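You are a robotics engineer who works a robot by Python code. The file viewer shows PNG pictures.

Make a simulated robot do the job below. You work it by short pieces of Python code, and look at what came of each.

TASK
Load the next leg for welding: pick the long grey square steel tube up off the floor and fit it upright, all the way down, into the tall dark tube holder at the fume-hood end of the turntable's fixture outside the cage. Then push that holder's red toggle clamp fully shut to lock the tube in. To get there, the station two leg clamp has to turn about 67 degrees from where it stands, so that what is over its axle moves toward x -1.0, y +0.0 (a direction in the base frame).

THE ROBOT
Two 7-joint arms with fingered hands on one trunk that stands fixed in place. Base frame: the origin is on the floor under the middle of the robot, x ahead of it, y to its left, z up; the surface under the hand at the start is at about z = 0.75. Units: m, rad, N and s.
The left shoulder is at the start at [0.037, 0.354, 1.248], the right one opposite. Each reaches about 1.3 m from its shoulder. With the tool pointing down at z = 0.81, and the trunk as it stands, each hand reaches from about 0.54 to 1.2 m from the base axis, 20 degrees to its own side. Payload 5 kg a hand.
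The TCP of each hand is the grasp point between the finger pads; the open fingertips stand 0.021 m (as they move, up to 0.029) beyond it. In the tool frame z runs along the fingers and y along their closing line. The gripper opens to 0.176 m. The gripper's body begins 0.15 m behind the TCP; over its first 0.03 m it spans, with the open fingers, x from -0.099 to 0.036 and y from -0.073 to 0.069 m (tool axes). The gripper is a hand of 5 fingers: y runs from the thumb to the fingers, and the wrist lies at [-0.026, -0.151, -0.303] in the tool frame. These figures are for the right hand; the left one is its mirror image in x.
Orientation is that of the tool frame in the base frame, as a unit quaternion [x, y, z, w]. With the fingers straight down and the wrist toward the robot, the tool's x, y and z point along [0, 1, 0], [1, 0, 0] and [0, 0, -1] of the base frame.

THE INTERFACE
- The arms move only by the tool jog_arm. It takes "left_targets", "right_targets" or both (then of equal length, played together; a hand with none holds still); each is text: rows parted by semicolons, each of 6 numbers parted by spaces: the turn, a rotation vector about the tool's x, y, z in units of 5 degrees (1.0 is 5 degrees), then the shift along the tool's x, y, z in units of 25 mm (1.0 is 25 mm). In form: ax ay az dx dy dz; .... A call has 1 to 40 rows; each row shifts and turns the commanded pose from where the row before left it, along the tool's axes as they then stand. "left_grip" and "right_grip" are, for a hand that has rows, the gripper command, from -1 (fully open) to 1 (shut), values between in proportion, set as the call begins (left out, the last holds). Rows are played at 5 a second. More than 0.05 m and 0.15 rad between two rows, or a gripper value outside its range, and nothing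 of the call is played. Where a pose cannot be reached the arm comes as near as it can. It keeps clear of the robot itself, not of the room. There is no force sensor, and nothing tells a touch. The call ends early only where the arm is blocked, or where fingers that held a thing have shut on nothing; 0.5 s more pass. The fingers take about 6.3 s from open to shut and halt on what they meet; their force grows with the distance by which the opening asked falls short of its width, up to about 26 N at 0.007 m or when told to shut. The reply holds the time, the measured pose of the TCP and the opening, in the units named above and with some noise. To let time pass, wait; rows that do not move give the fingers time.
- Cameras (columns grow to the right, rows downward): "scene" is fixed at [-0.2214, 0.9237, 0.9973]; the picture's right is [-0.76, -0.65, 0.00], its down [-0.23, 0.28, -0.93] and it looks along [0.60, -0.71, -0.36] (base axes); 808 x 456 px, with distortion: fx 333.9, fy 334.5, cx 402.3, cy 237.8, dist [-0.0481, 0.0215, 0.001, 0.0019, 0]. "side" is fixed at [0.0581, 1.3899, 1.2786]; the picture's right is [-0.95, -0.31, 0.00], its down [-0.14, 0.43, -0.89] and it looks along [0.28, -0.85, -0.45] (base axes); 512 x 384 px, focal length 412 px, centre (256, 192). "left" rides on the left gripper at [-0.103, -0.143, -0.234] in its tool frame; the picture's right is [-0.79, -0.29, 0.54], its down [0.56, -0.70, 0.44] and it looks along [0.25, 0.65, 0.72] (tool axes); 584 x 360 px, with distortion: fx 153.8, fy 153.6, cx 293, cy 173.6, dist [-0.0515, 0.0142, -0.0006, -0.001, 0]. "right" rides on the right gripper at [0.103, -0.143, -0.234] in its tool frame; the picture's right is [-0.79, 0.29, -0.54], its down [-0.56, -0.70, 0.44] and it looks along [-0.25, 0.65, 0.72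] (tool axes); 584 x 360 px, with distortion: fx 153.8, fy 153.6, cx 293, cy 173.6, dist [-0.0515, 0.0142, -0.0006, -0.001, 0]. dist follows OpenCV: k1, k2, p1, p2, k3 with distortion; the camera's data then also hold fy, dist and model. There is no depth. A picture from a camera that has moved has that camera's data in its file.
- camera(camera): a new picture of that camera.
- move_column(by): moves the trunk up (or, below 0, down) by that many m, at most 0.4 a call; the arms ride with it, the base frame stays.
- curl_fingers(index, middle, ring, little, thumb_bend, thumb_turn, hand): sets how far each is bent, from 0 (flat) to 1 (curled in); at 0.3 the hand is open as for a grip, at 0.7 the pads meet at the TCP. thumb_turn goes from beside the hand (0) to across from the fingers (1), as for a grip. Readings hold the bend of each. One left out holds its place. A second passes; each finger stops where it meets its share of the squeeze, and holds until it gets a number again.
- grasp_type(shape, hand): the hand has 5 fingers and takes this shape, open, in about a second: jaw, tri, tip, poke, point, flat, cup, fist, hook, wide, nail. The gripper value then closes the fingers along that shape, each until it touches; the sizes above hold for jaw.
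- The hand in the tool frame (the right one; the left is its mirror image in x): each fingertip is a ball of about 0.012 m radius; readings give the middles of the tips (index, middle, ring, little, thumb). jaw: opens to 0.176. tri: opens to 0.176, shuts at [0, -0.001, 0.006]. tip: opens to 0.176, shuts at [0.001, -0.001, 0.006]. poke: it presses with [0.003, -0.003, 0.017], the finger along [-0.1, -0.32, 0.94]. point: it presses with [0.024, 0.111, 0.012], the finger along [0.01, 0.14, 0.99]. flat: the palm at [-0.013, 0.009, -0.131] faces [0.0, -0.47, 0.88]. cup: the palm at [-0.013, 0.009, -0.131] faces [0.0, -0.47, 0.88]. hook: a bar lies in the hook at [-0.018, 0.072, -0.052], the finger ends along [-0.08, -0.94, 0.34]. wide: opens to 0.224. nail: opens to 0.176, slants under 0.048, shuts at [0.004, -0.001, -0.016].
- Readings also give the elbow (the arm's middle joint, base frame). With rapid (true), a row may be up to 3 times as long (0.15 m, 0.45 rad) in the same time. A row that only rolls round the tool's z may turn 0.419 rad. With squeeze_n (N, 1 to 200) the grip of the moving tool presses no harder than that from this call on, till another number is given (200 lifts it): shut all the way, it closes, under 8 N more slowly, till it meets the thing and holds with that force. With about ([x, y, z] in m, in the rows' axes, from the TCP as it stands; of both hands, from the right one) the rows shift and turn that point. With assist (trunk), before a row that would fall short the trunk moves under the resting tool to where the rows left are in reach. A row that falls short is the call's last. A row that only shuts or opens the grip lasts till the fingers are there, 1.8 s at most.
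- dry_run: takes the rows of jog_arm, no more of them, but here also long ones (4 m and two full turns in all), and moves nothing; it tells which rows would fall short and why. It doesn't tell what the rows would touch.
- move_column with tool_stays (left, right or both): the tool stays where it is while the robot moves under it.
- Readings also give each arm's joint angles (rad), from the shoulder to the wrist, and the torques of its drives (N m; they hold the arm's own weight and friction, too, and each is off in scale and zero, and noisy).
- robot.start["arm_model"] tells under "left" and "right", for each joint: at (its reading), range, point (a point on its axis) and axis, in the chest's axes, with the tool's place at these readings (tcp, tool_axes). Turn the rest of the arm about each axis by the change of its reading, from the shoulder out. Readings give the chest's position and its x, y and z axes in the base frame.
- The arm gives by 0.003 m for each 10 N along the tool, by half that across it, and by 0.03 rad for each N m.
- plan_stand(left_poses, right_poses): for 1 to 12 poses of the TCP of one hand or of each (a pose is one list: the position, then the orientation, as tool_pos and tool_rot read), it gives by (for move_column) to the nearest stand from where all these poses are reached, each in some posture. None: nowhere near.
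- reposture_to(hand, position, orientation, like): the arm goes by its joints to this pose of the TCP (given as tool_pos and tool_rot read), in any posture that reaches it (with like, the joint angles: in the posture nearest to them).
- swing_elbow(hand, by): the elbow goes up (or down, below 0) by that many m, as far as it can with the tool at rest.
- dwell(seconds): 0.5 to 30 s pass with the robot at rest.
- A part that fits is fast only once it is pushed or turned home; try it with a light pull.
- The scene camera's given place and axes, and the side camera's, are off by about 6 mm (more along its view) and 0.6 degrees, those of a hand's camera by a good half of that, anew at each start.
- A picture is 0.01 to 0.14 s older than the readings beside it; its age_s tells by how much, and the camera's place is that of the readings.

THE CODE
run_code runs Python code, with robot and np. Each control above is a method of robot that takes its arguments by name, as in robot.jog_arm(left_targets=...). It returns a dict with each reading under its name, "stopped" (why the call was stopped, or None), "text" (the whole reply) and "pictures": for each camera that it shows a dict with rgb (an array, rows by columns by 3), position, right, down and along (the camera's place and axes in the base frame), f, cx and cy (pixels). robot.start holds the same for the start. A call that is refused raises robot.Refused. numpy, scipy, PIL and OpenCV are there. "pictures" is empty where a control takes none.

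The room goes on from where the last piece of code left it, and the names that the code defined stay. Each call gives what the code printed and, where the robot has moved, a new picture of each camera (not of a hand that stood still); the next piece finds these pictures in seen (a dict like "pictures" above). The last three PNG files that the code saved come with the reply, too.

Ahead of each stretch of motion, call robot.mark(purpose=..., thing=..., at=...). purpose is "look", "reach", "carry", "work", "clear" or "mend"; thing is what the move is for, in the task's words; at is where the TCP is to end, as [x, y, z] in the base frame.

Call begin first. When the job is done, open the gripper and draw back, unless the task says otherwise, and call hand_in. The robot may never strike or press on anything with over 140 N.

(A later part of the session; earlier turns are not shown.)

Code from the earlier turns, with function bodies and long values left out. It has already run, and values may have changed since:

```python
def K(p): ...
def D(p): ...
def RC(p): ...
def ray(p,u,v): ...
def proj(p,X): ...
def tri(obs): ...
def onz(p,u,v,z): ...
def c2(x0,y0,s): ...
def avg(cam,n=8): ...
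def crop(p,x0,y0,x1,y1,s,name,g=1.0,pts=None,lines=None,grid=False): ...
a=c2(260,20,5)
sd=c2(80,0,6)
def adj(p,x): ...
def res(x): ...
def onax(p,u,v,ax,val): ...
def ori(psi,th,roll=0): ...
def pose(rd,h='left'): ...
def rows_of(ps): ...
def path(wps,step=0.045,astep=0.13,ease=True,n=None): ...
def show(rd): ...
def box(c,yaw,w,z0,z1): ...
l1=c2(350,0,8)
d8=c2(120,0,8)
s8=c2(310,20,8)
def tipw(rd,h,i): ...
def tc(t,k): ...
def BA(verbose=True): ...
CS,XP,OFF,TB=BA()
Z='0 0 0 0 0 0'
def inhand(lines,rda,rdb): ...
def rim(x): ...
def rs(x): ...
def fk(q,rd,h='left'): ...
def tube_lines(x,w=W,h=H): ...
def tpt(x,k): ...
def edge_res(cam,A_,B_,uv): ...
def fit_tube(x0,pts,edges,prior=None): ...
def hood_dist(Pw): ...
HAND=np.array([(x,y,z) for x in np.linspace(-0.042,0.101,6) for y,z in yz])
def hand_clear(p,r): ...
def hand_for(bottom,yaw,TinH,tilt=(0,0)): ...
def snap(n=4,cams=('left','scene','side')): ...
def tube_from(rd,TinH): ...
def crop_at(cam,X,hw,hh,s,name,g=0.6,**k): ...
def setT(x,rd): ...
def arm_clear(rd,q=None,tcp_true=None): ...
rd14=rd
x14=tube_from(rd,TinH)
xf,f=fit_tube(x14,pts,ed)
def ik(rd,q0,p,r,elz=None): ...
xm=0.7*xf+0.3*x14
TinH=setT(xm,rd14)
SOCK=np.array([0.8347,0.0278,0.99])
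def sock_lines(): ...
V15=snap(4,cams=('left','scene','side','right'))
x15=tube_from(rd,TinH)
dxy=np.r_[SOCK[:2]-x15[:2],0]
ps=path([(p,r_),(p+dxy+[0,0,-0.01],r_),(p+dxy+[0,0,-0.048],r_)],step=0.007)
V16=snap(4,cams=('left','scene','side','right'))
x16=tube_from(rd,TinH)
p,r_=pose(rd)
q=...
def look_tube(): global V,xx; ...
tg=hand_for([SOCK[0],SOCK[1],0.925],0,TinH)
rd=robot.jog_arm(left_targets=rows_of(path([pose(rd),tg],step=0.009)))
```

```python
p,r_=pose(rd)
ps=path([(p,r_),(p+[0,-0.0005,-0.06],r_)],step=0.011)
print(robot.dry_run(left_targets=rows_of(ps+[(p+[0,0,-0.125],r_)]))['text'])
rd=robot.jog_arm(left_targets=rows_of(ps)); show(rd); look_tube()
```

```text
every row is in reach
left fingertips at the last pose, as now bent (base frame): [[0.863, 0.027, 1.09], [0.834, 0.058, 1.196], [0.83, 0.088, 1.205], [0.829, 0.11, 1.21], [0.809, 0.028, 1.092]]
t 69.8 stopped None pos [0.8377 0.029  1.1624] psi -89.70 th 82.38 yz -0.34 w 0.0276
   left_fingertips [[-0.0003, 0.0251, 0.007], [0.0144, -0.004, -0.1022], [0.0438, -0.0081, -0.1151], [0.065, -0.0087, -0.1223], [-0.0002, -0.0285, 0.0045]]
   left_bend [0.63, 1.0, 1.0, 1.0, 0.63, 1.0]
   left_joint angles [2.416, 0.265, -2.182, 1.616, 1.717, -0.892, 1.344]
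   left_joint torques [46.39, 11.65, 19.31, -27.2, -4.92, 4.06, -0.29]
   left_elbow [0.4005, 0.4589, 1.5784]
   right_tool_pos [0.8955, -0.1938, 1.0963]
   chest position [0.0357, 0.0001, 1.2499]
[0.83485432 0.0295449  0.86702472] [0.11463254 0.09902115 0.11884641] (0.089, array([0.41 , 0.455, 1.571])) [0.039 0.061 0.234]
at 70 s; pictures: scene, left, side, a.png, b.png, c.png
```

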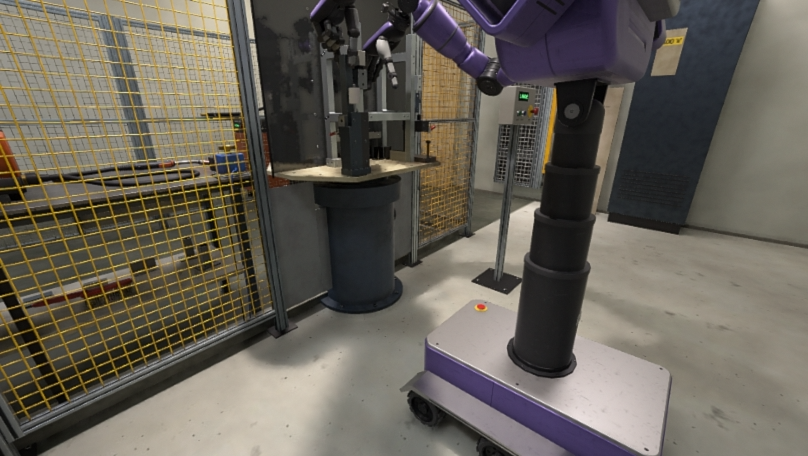

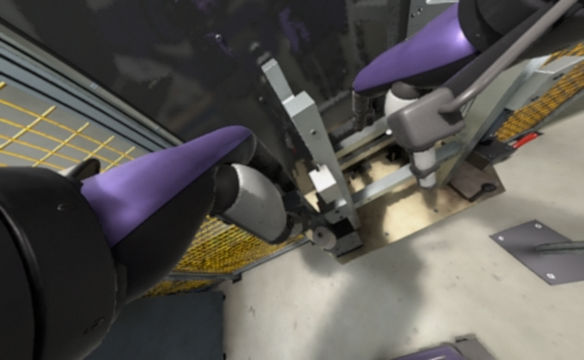

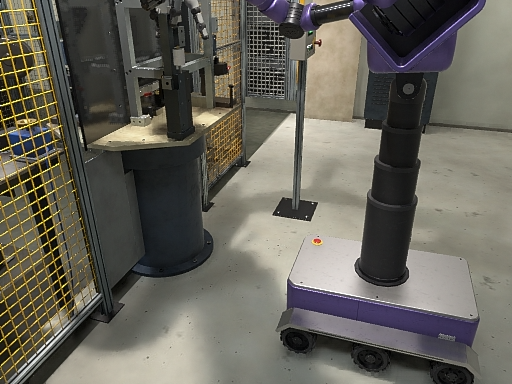

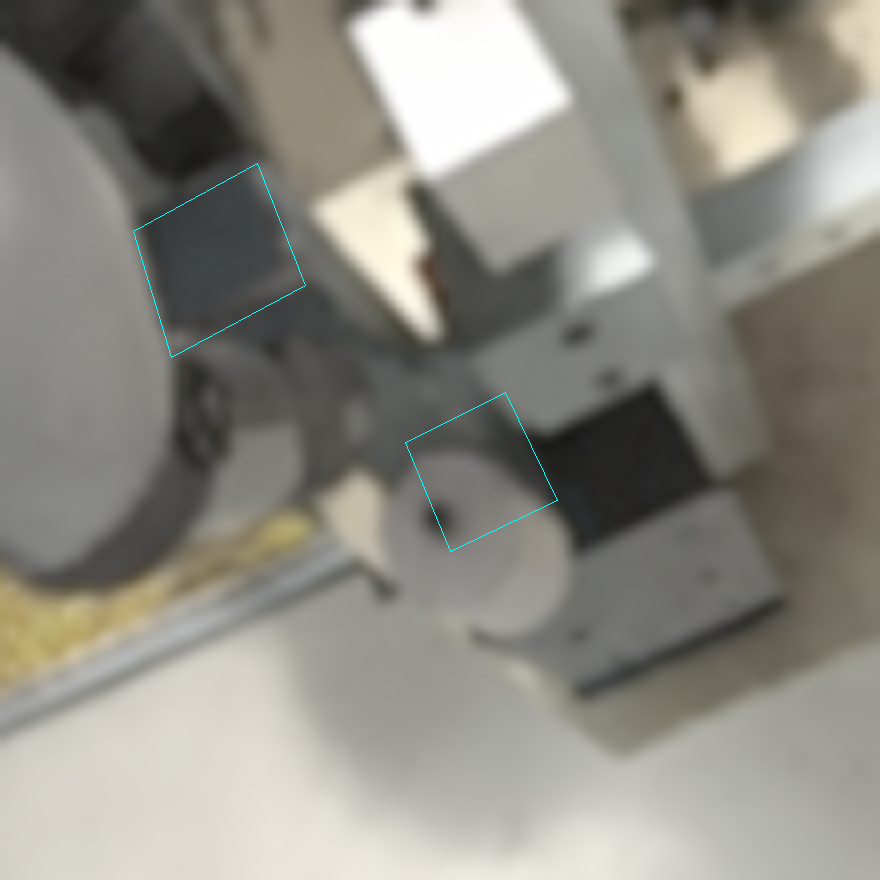

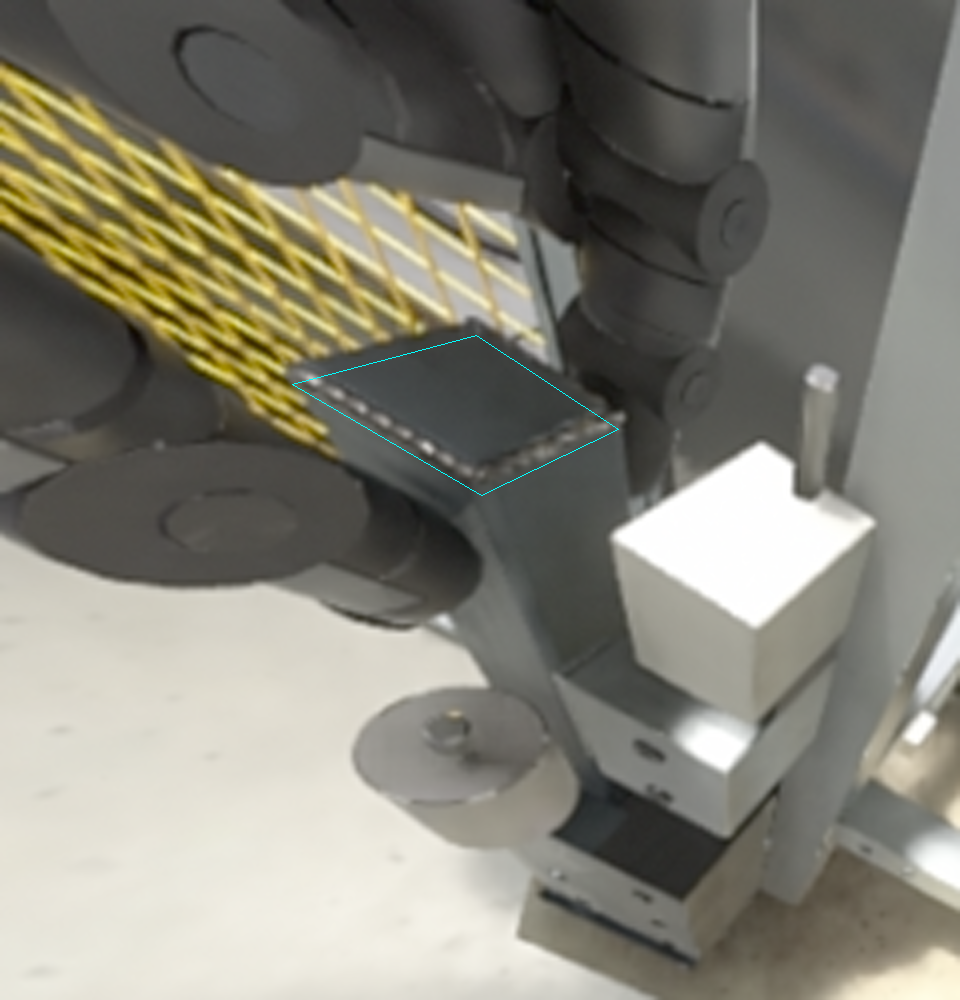

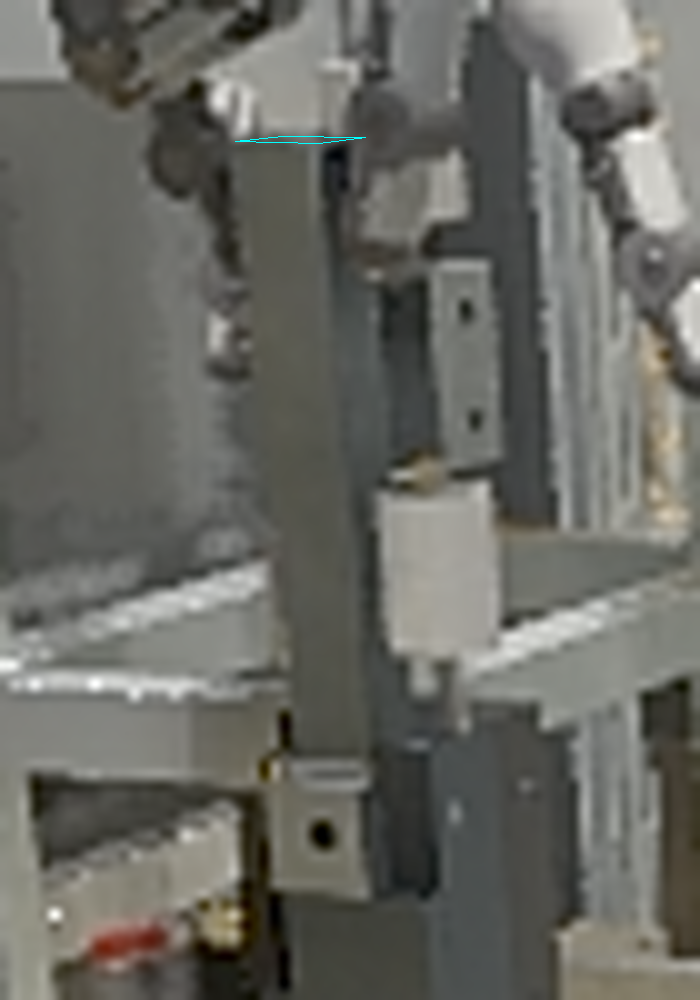

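```python
p,r_=pose(rd)
print('rod top',tri([(CS['S'],*s8(352,513)),(CS['D'],*d8(459,361)),(V['right'],*c2(0,0,4)(447,730))]))
ps=path([(p,r_),(np.array([p[0]-0.0003,p[1]-0.0005,1.109]),r_)],step=0.009)
rd=robot.jog_arm(left_targets=rows_of(ps)); show(rd); look_tube()
```

```text
rod top (array([0.7974, 0.0282, 1.0883]), [[-0.1, 0.1], [0.3, -0.1], [0.3, -0.7]])
t 72.1 stopped None pos [0.8373 0.0274 1.1071] psi -89.69 th 82.46 yz -0.26 w 0.0276
   left_fingertips [[-0.0003, 0.0251, 0.007], [0.0144, -0.004, -0.1022], [0.0438, -0.0081, -0.1151], [0.065, -0.0087, -0.1223], [-0.0002, -0.0285, 0.0045]]
   left_bend [0.63, 1.0, 1.0, 1.0, 0.63, 1.0]
   left_joint angles [2.342, 0.279, -2.166, 1.662, 1.588, -0.887, 1.442]
   left_joint torques [48.22, 10.08, 21.36, -25.03, -5.01, 3.23, -0.35]
   left_elbow [0.4217, 0.4648, 1.549]
   right_tool_pos [0.8955, -0.194, 1.0964]
   chest position [0.0358, 0.0, 1.2491]
[0.83486962 0.02836239 0.81172208] [0.19557336 0.01837115 0.12414713] (0.057, array([0.433, 0.462, 1.541])) [0.077 0.068 0.236]
at 72 s; pictures: scene, left, side, a.png, b.png, c.png
```

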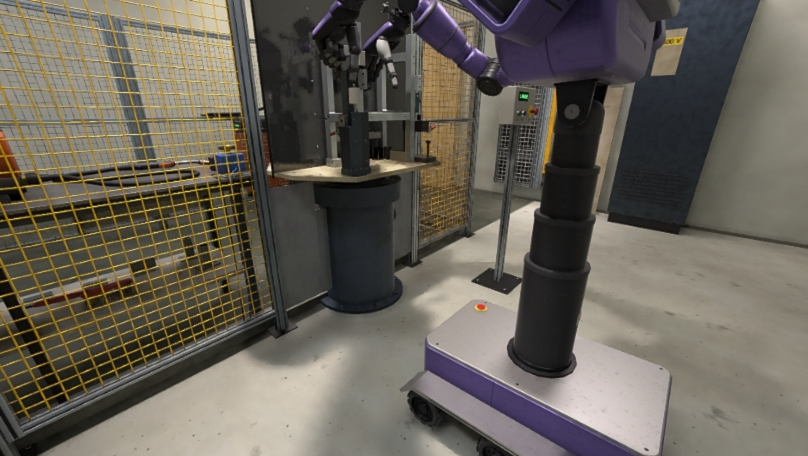

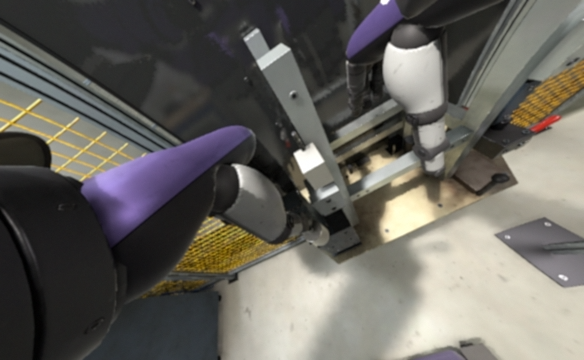

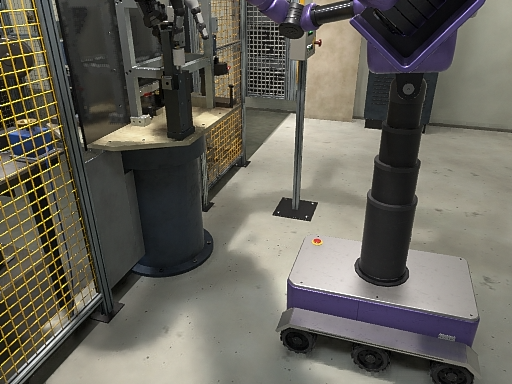

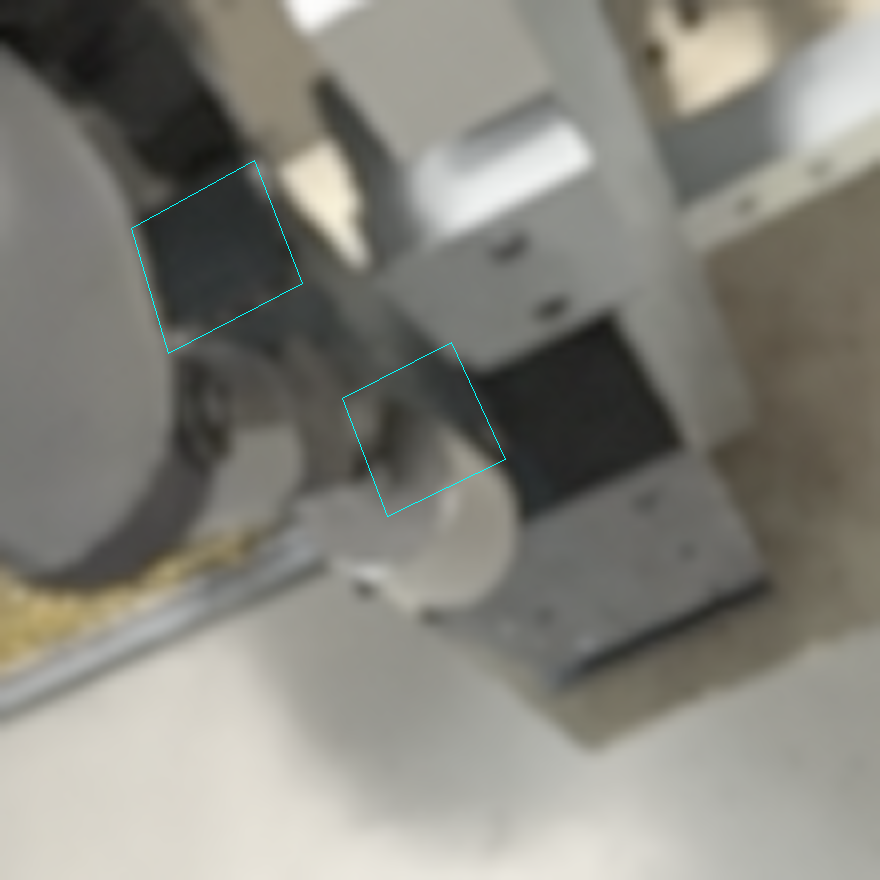

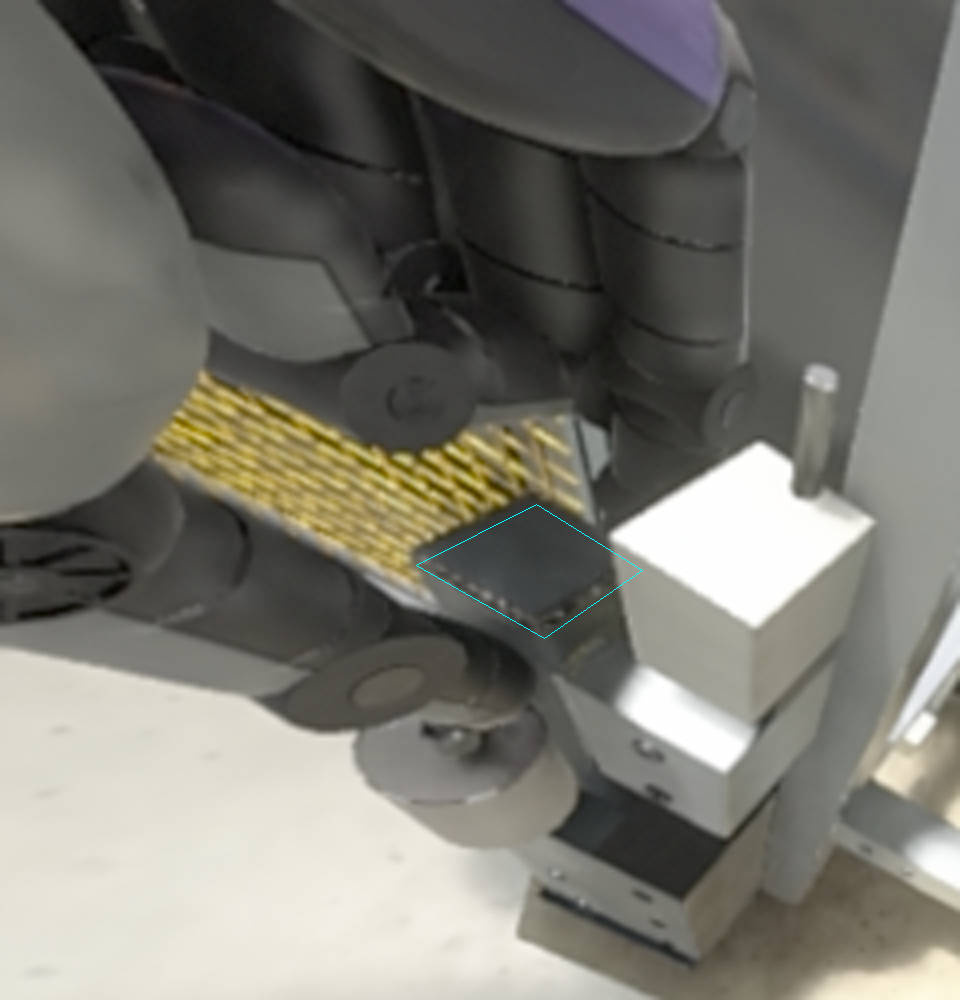

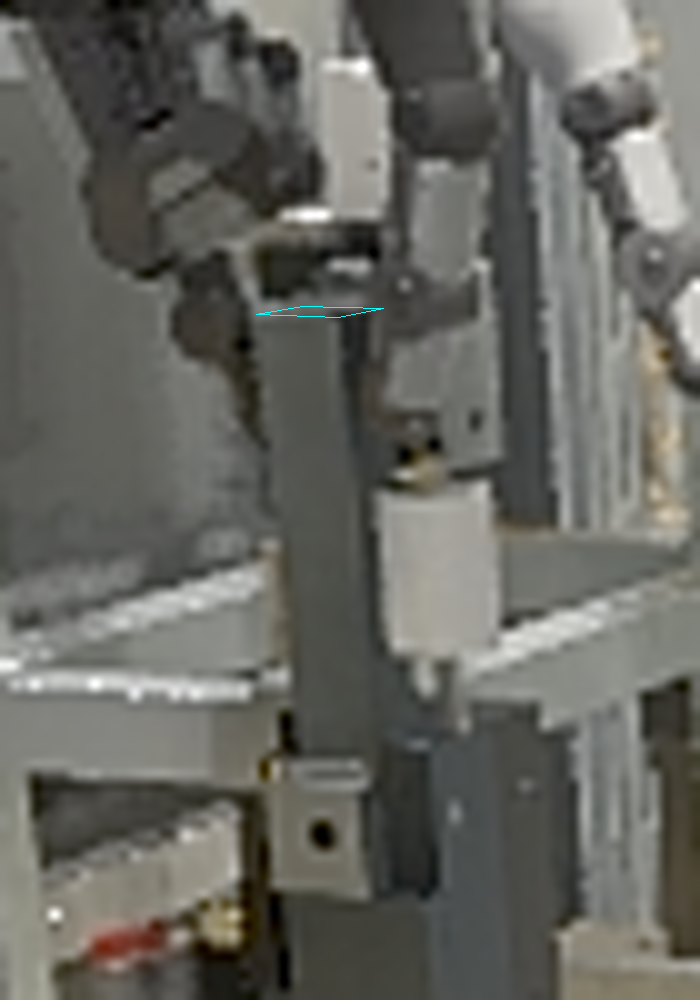

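```python
rd=robot.jog_arm(left_targets='; '.join([Z]*3),left_grip=0.645); show(rd); look_tube()
```

```text
t 73.9 stopped None pos [0.8379 0.0288 1.109 ] psi -89.79 th 82.36 yz -0.50 w 0.0297
   left_fingertips [[-0.0009, 0.0279, 0.0058], [0.0146, -0.0072, -0.0904], [0.0439, -0.0117, -0.1033], [0.0642, -0.0138, -0.1144], [-0.0002, -0.0285, 0.0045]]
   left_bend [0.62, 0.96, 0.97, 0.98, 0.63, 1.0]
   left_joint angles [2.339, 0.279, -2.164, 1.656, 1.592, -0.888, 1.433]
   left_joint torques [42.14, 8.27, 17.31, -22.04, -4.23, 2.13, -0.63]
   left_elbow [0.4215, 0.4635, 1.5469]
   right_tool_pos [0.8952, -0.1939, 1.0966]
   chest position [0.0354, 0.0, 1.2491]
[0.83424811 0.0293188  0.81363354] [0.1088041  0.2554881  0.02729557] (0.056, array([0.433, 0.463, 1.54 ])) [0.074 0.065 0.233]
at 74 s; pictures: scene, side, a.png, b.png, c.png
```

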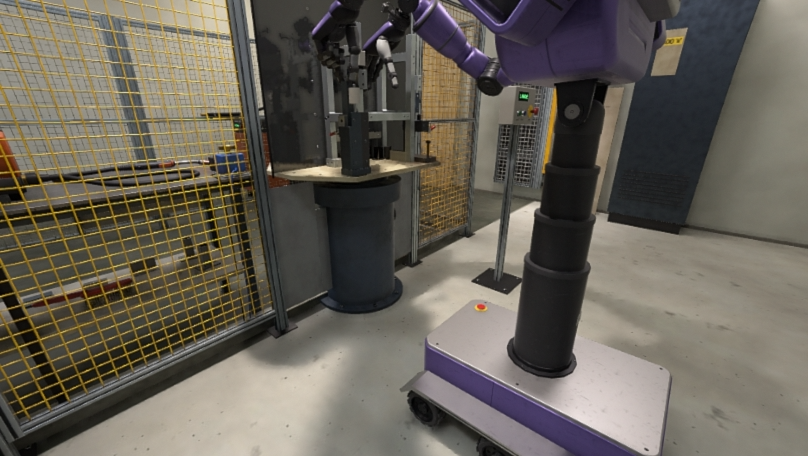

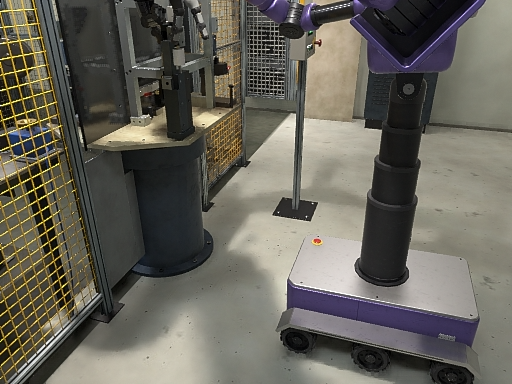

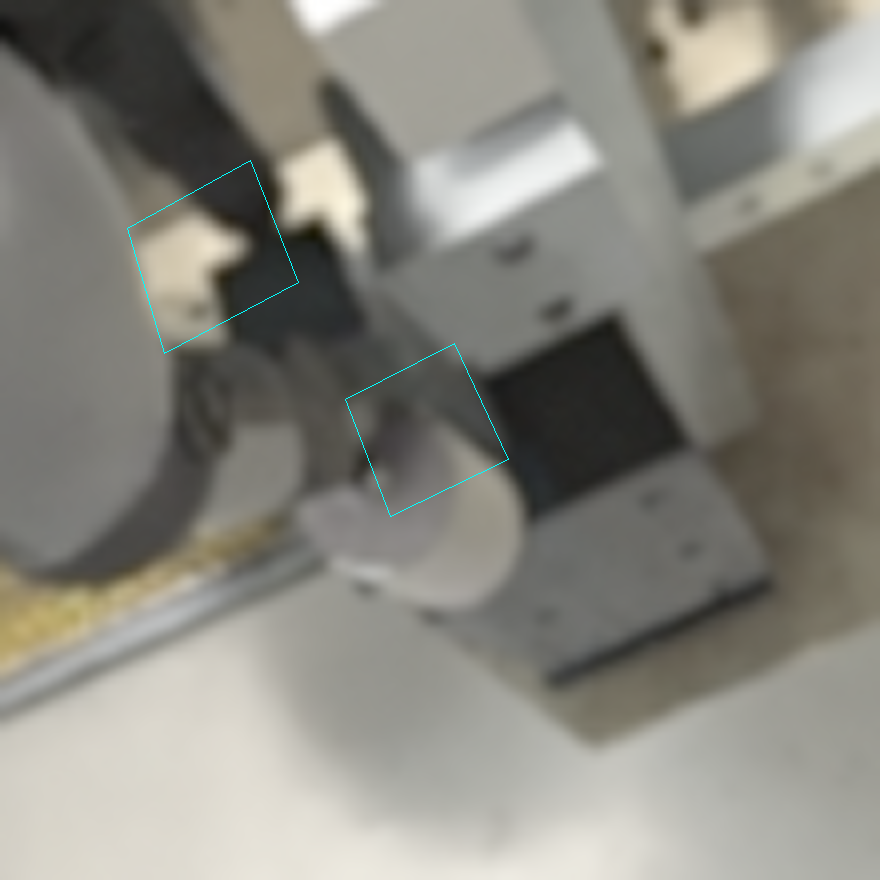

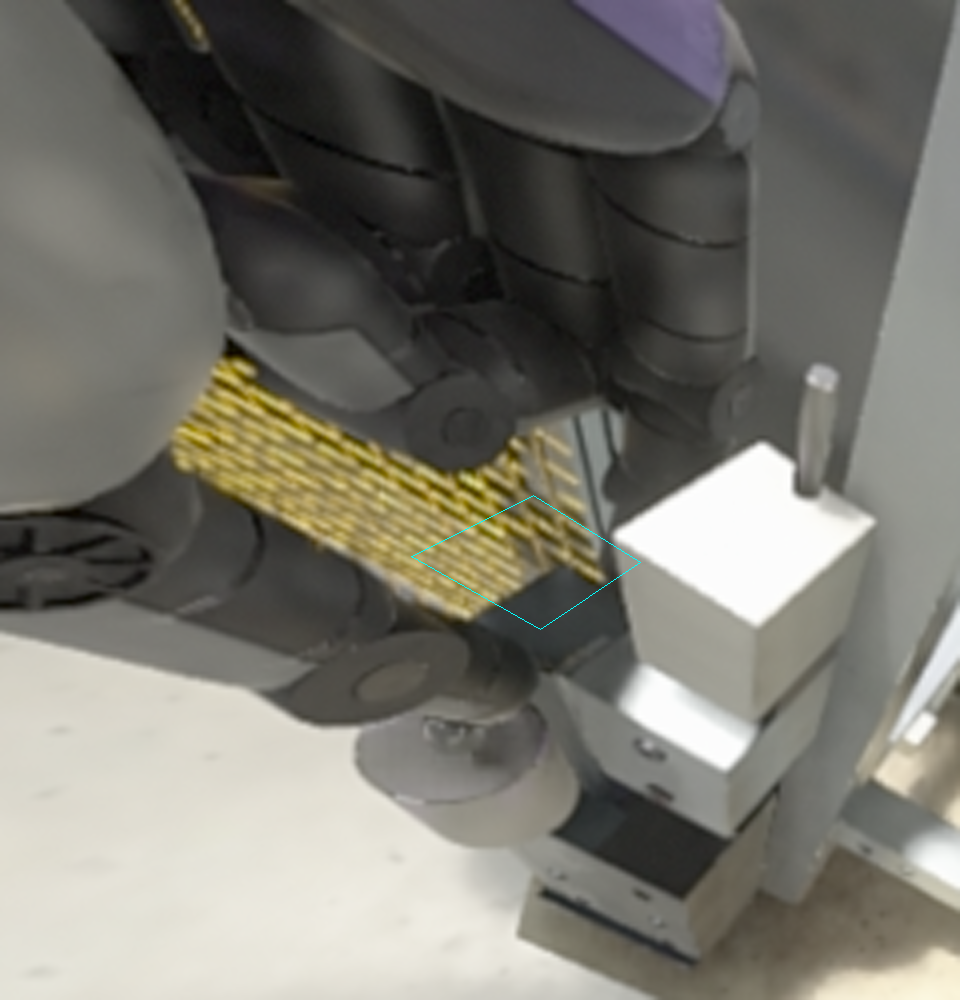

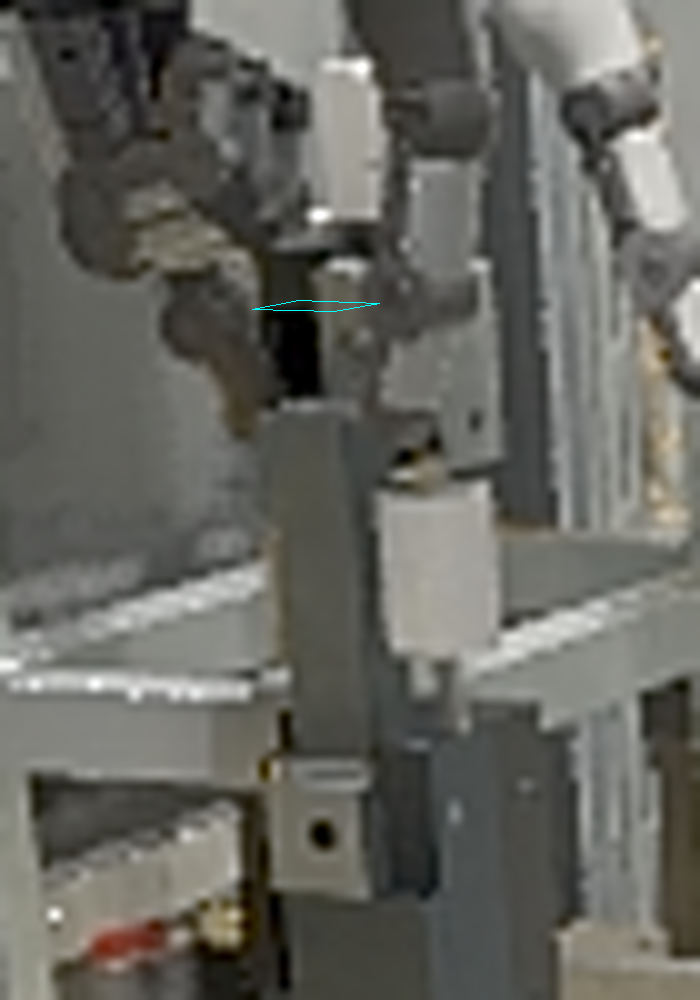

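```python
p,r_=pose(rd)
robot.mark(purpose='work',thing='long grey square steel tube',at=[0.8365,0.028,1.117])
rd=robot.jog_arm(left_targets=rows_of(path([(p,r_),(p+[-0.001,0,0.022],r_)],step=0.008,ease=False)),left_grip=0.6); show(rd)
V17=snap(4,cams=('left','scene','side','right')); rd17=rd
xs=np.r_[SOCK[:2],0.782,0,0,0]
def look2(V,x):
    crop(V['left'],275,180,355,260,11,'a.png',0.6,lines=tube_lines(x)[1:2])
    crop(V['right'],80,110,190,220,8,'b.png',0.6,lines=tube_lines(x)[1:2])
    crop(V['side'],135,10,205,110,10,'c.png',0.6,lines=tube_lines(x)[1:2])
look2(V17,xs)
print('plate top',tri([(CS['L1'],*l1(385,845)),(CS['D'],*sd(614,803)),(CS['S'],*a(460,752))]))
```

```text
t 74.9 stopped None pos [0.8381 0.0294 1.1317] psi -89.79 th 82.36 yz -0.50 w 0.0338
   left_fingertips [[-0.0028, 0.0298, 0.008], [0.0171, -0.0077, -0.0834], [0.0435, -0.0113, -0.0981], [0.0643, -0.014, -0.1087], [-0.0001, -0.0312, 0.0053]]
   left_bend [0.61, 0.93, 0.95, 0.96, 0.62, 1.0]
   left_joint angles [2.351, 0.29, -2.14, 1.642, 1.62, -0.916, 1.4]
   left_joint torques [42.97, 7.0, 18.1, -21.96, -4.48, 2.65, -0.41]
   left_elbow [0.4171, 0.4653, 1.5513]
   right_tool_pos [0.8951, -0.1939, 1.0966]
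   chest position [0.0351, 0.0008, 1.2489]
plate top (array([0.7908, 0.063 , 0.775 ]), [[0.1, 0.0], [0.0, -0.1], [-0.1, 0.1]])
at 75 s; pictures: scene, left, side, a.png, b.png, c.png
```

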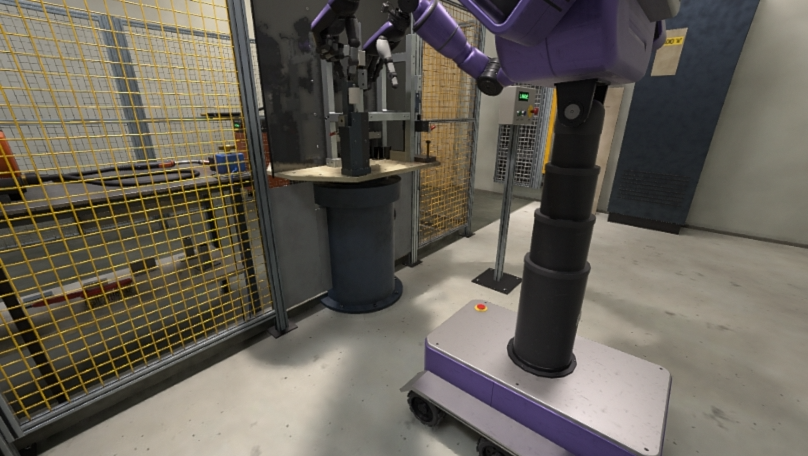

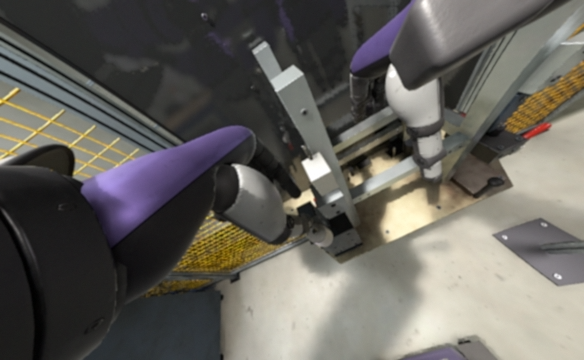

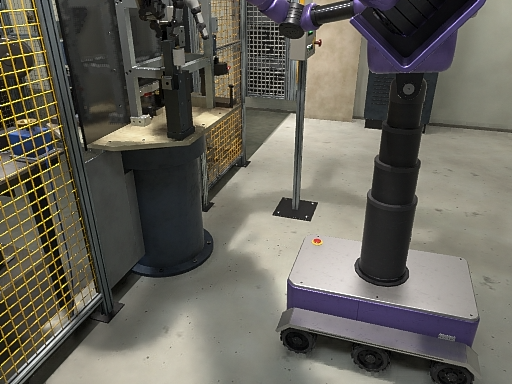

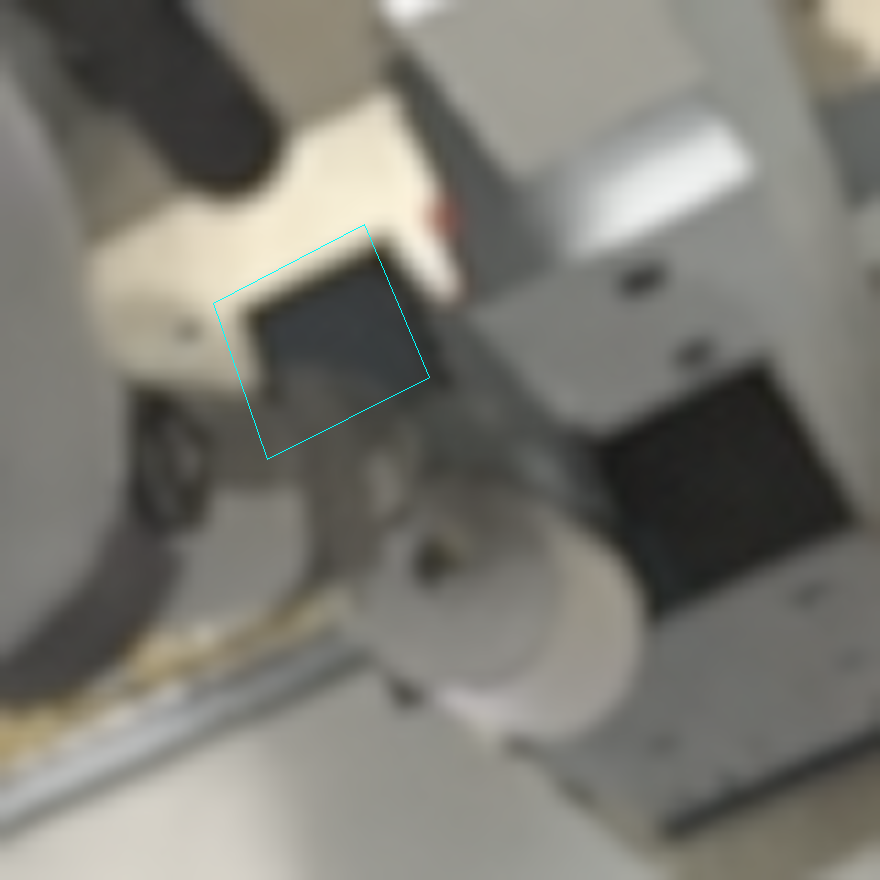

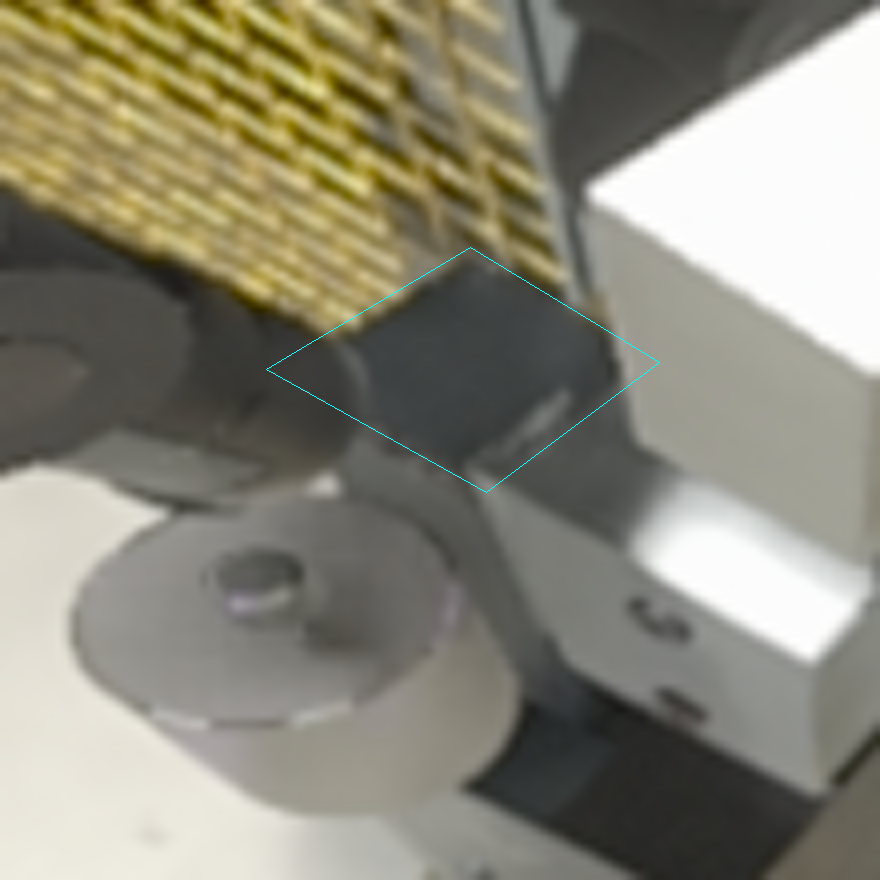

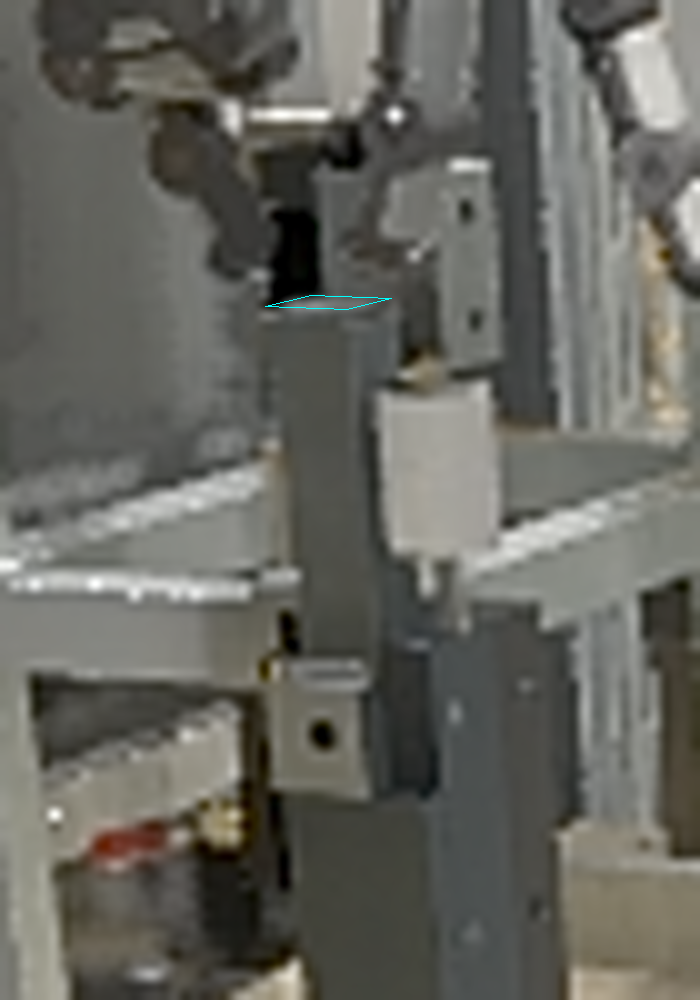

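```python
p,r_=pose(rd)
ps=path([(p,r_),(np.array([0.8365,0.0275,1.112]),r_)],step=0.004,ease=False)
rd=robot.jog_arm(left_targets=Z+'; '+rows_of(ps),left_grip=1); show(rd)
V18=snap(4,cams=('left','side','right')); rd18=rd
xs=np.r_[SOCK[:2],0.778,0,0,0]; look2(V18,xs)
```

```text
t 77.6 stopped None pos [0.8355 0.0243 1.1146] psi -89.76 th 82.05 yz -0.02 w 0.0004
   left_fingertips [[-0.0156, -0.0053, 0.0023], [0.0154, -0.0034, -0.0998], [0.0439, -0.0093, -0.113], [0.0649, -0.0099, -0.1226], [0.0049, 0.0081, -0.0021]]
   left_bend [0.72, 1.0, 1.0, 1.0, 0.74, 1.0]
   left_joint angles [2.344, 0.281, -2.159, 1.663, 1.588, -0.888, 1.443]
   left_joint torques [37.72, 6.68, 14.68, -20.24, -4.12, 0.86, -0.61]
   left_elbow [0.42, 0.4621, 1.5514]
   right_tool_pos [0.8949, -0.1941, 1.0963]
   chest position [0.0335, 0.0002, 1.2497]
at 78 s; pictures: scene, left, side, a.png, b.png, c.png
```

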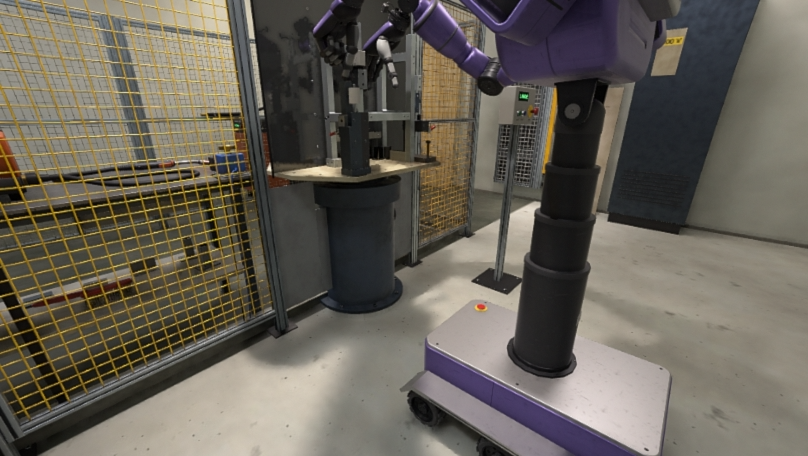

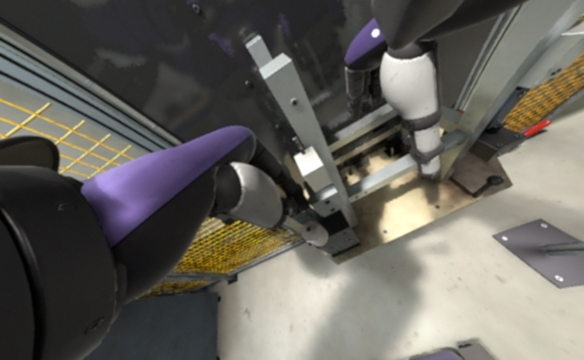

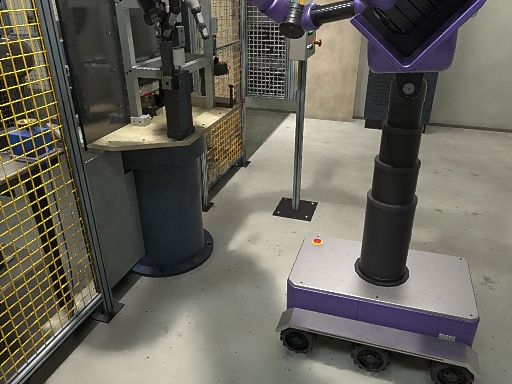

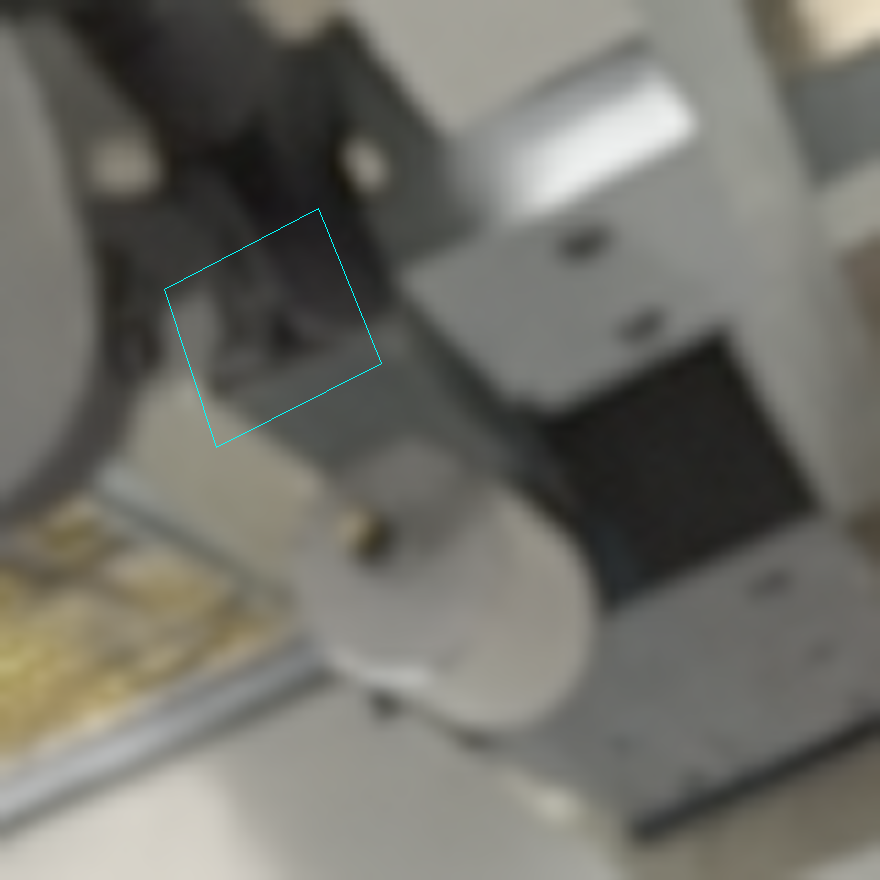

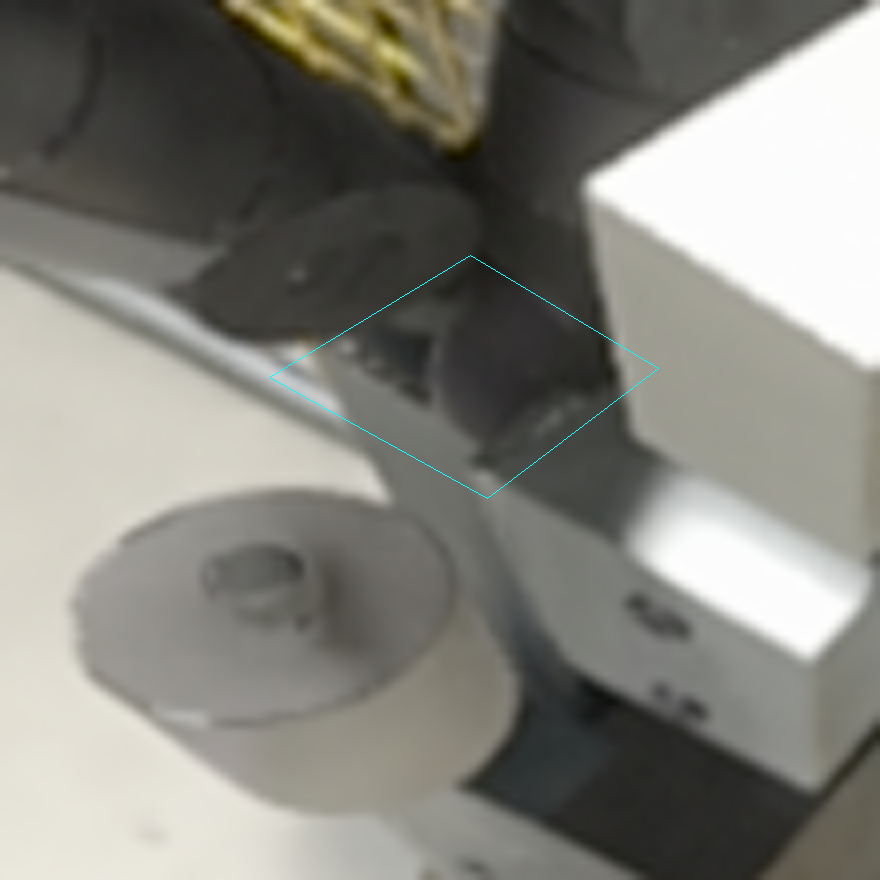

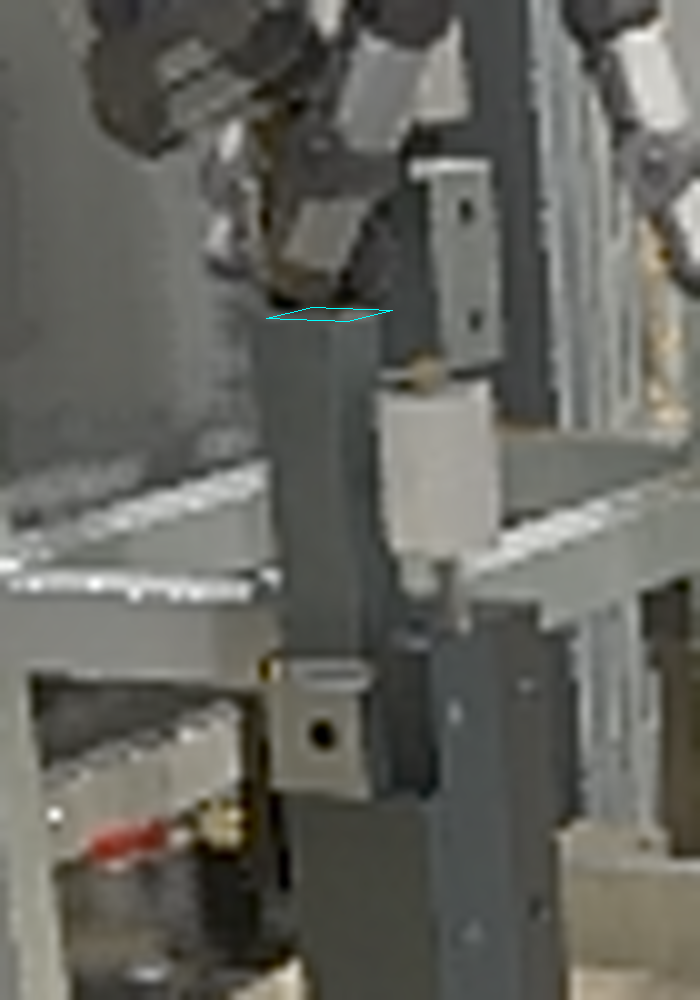

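```python
BOXES={'holder':([.79,-.045,.75],[.858,.068,.992]),'roller':([.773,.005,.99],[.818,.05,1.09]),'tube':([.816,.008,.9],[.858,.048,1.103]),'blocks':([.803,-.06,1.0],[.895,-.003,1.16]),'b1':([.813,-.06,1.16],[.858,-.02,1.245]),'frame':([.855,-.08,.75],[1.09,-.035,1.32]),'table':([.765,-.5,.72],[1.1,.22,.755]),'panel':([1.09,-1,0],[1.2,2,2]),'foot':([1.01,-.08,.75],[1.075,-.025,.80])}
def box_d(Pw,b):
    lo,hi=np.array(b[0]),np.array(b[1]); return np.linalg.norm(np.maximum(0,np.maximum(lo-Pw,Pw-hi)),axis=1)
FING=np.array([(x,y,z) for x in(-.025,.018) for y,z in[(-.025,.015),(.025,.015),(0,.02),(-.06,-.03),(.06,-.03),(-.096,-.08)]])
def env_clear(ps):
    Pw=np.vstack([p+r.apply(np.vstack([HAND,FING])) for p,r in ps]); return {k:round(float(box_d(Pw,b).min()),3) for k,b in BOXES.items()}
p,r_=pose(rd); A=np.array
PRE=(A([0.948,0.105,0.882]),ori(-90,15))
wps=[(p,r_),(A([0.833,0.028,1.138]),ori(-90,82)),(A([0.765,0.08,1.135]),ori(-90,80)),(A([0.755,0.115,1.03]),ori(-90,64)),(A([0.84,0.125,0.925]),ori(-90,34)),PRE]
ps=path(wps,step=0.025,astep=0.085); print(len(ps),env_clear(ps[4:]))
q=np.array(rd['left_joint angles'])
for pp,rr in ps[::2]+[ps[-1]]:
    q=ik(rd,q,pp,rr); print(pp.round(3),q.round(2),arm_clear(rd,q,pp),hand_clear(pp,rr))
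print(robot.dry_run(left_targets=rows_of(ps+[(A([0.948,0.02,0.88]),PRE[1]),(A([0.94,0.02,0.98]),PRE[1])]))['text'])
```

```text
29 {'holder': 0.023, 'roller': 0.023, 'tube': 0.014, 'blocks': 0.015, 'b1': 0.026, 'frame': 0.041, 'table': 0.042, 'panel': 0.07, 'foot': 0.14}
[0.836 0.024 1.115] [ 2.34  0.28 -2.16  1.66  1.59 -0.89  1.44] (0.062, array([0.43 , 0.463, 1.543])) [0.072 0.069 0.237]
[0.834 0.026 1.133] [ 2.36  0.29 -2.14  1.65  1.62 -0.9   1.41] (0.071, array([0.425, 0.467, 1.548])) [0.057 0.066 0.234]
[0.817 0.04  1.138] [ 2.38  0.33 -2.15  1.71  1.61 -0.9   1.43] (0.076, array([0.413, 0.486, 1.555])) [0.044 0.056 0.225]
[0.776 0.068 1.136] [ 2.43  0.41 -2.16  1.85  1.57 -0.89  1.5 ] (0.083, array([0.388, 0.526, 1.563])) [0.034 0.045 0.212]
[0.762 0.088 1.128] [ 2.44  0.49 -2.18  1.93  1.52 -0.85  1.54] (0.069, array([0.377, 0.562, 1.554])) [0.037 0.031 0.191]
[0.757 0.103 1.09 ] [ 2.39  0.58 -2.2   2.    1.38 -0.76  1.64] (0.042, array([0.378, 0.603, 1.521])) [0.077 0.023 0.163]
[0.755 0.113 1.043] [ 2.29  0.67 -2.22  2.05  1.2  -0.68  1.76] (0.038, array([0.385, 0.64 , 1.473])) [0.119 0.034 0.149]
[0.759 0.118 1.01 ] [ 2.18  0.76 -2.2   2.07  1.05 -0.59  1.85] (0.054, array([0.386, 0.674, 1.42 ])) [0.146 0.051 0.141]
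[0.777 0.121 0.98 ] [ 2.03  0.82 -2.15  2.03  0.91 -0.47  1.91] (0.08, array([0.387, 0.699, 1.363])) [0.176 0.08  0.138]
[0.803 0.124 0.953] [ 1.88  0.86 -2.08  1.94  0.82 -0.32  1.95] (0.115, array([0.389, 0.712, 1.307])) [0.209 0.12  0.149]
[0.833 0.125 0.93 ] [ 1.71  0.87 -1.99  1.83  0.76 -0.17  1.97] (0.152, array([0.392, 0.715, 1.253])) [0.243 0.165 0.172]
[0.862 0.123 0.912] [ 1.58  0.85 -1.91  1.7   0.75 -0.03  1.97] (0.184, array([0.4  , 0.706, 1.21 ])) [0.274 0.208 0.199]
[0.898 0.117 0.896] [ 1.5   0.79 -1.88  1.55  0.77  0.12  1.98] (0.209, array([0.418, 0.683, 1.178])) [0.307 0.251 0.227]
[0.932 0.109 0.886] [ 1.44  0.71 -1.87  1.39  0.79  0.27  2.02] (0.228, array([0.438, 0.653, 1.154])) [0.336 0.29  0.253]
[0.948 0.105 0.882] [ 1.43  0.67 -1.87  1.32  0.79  0.33  2.05] (0.234, array([0.447, 0.637, 1.144])) [0.348 0.306 0.264]
[0.948 0.105 0.882] [ 1.43  0.67 -1.87  1.32  0.79  0.33  2.05] (0.234, array([0.447, 0.637, 1.144])) [0.348 0.306 0.264]
every row is in reach
left fingertips at the last pose, as now bent (base frame): [[0.938, 0.017, 0.983], [0.936, 0.125, 0.987], [0.931, 0.144, 0.964], [0.929, 0.159, 0.946], [0.947, 0.029, 0.966]]
at 78 s; pictures: scene, side
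```

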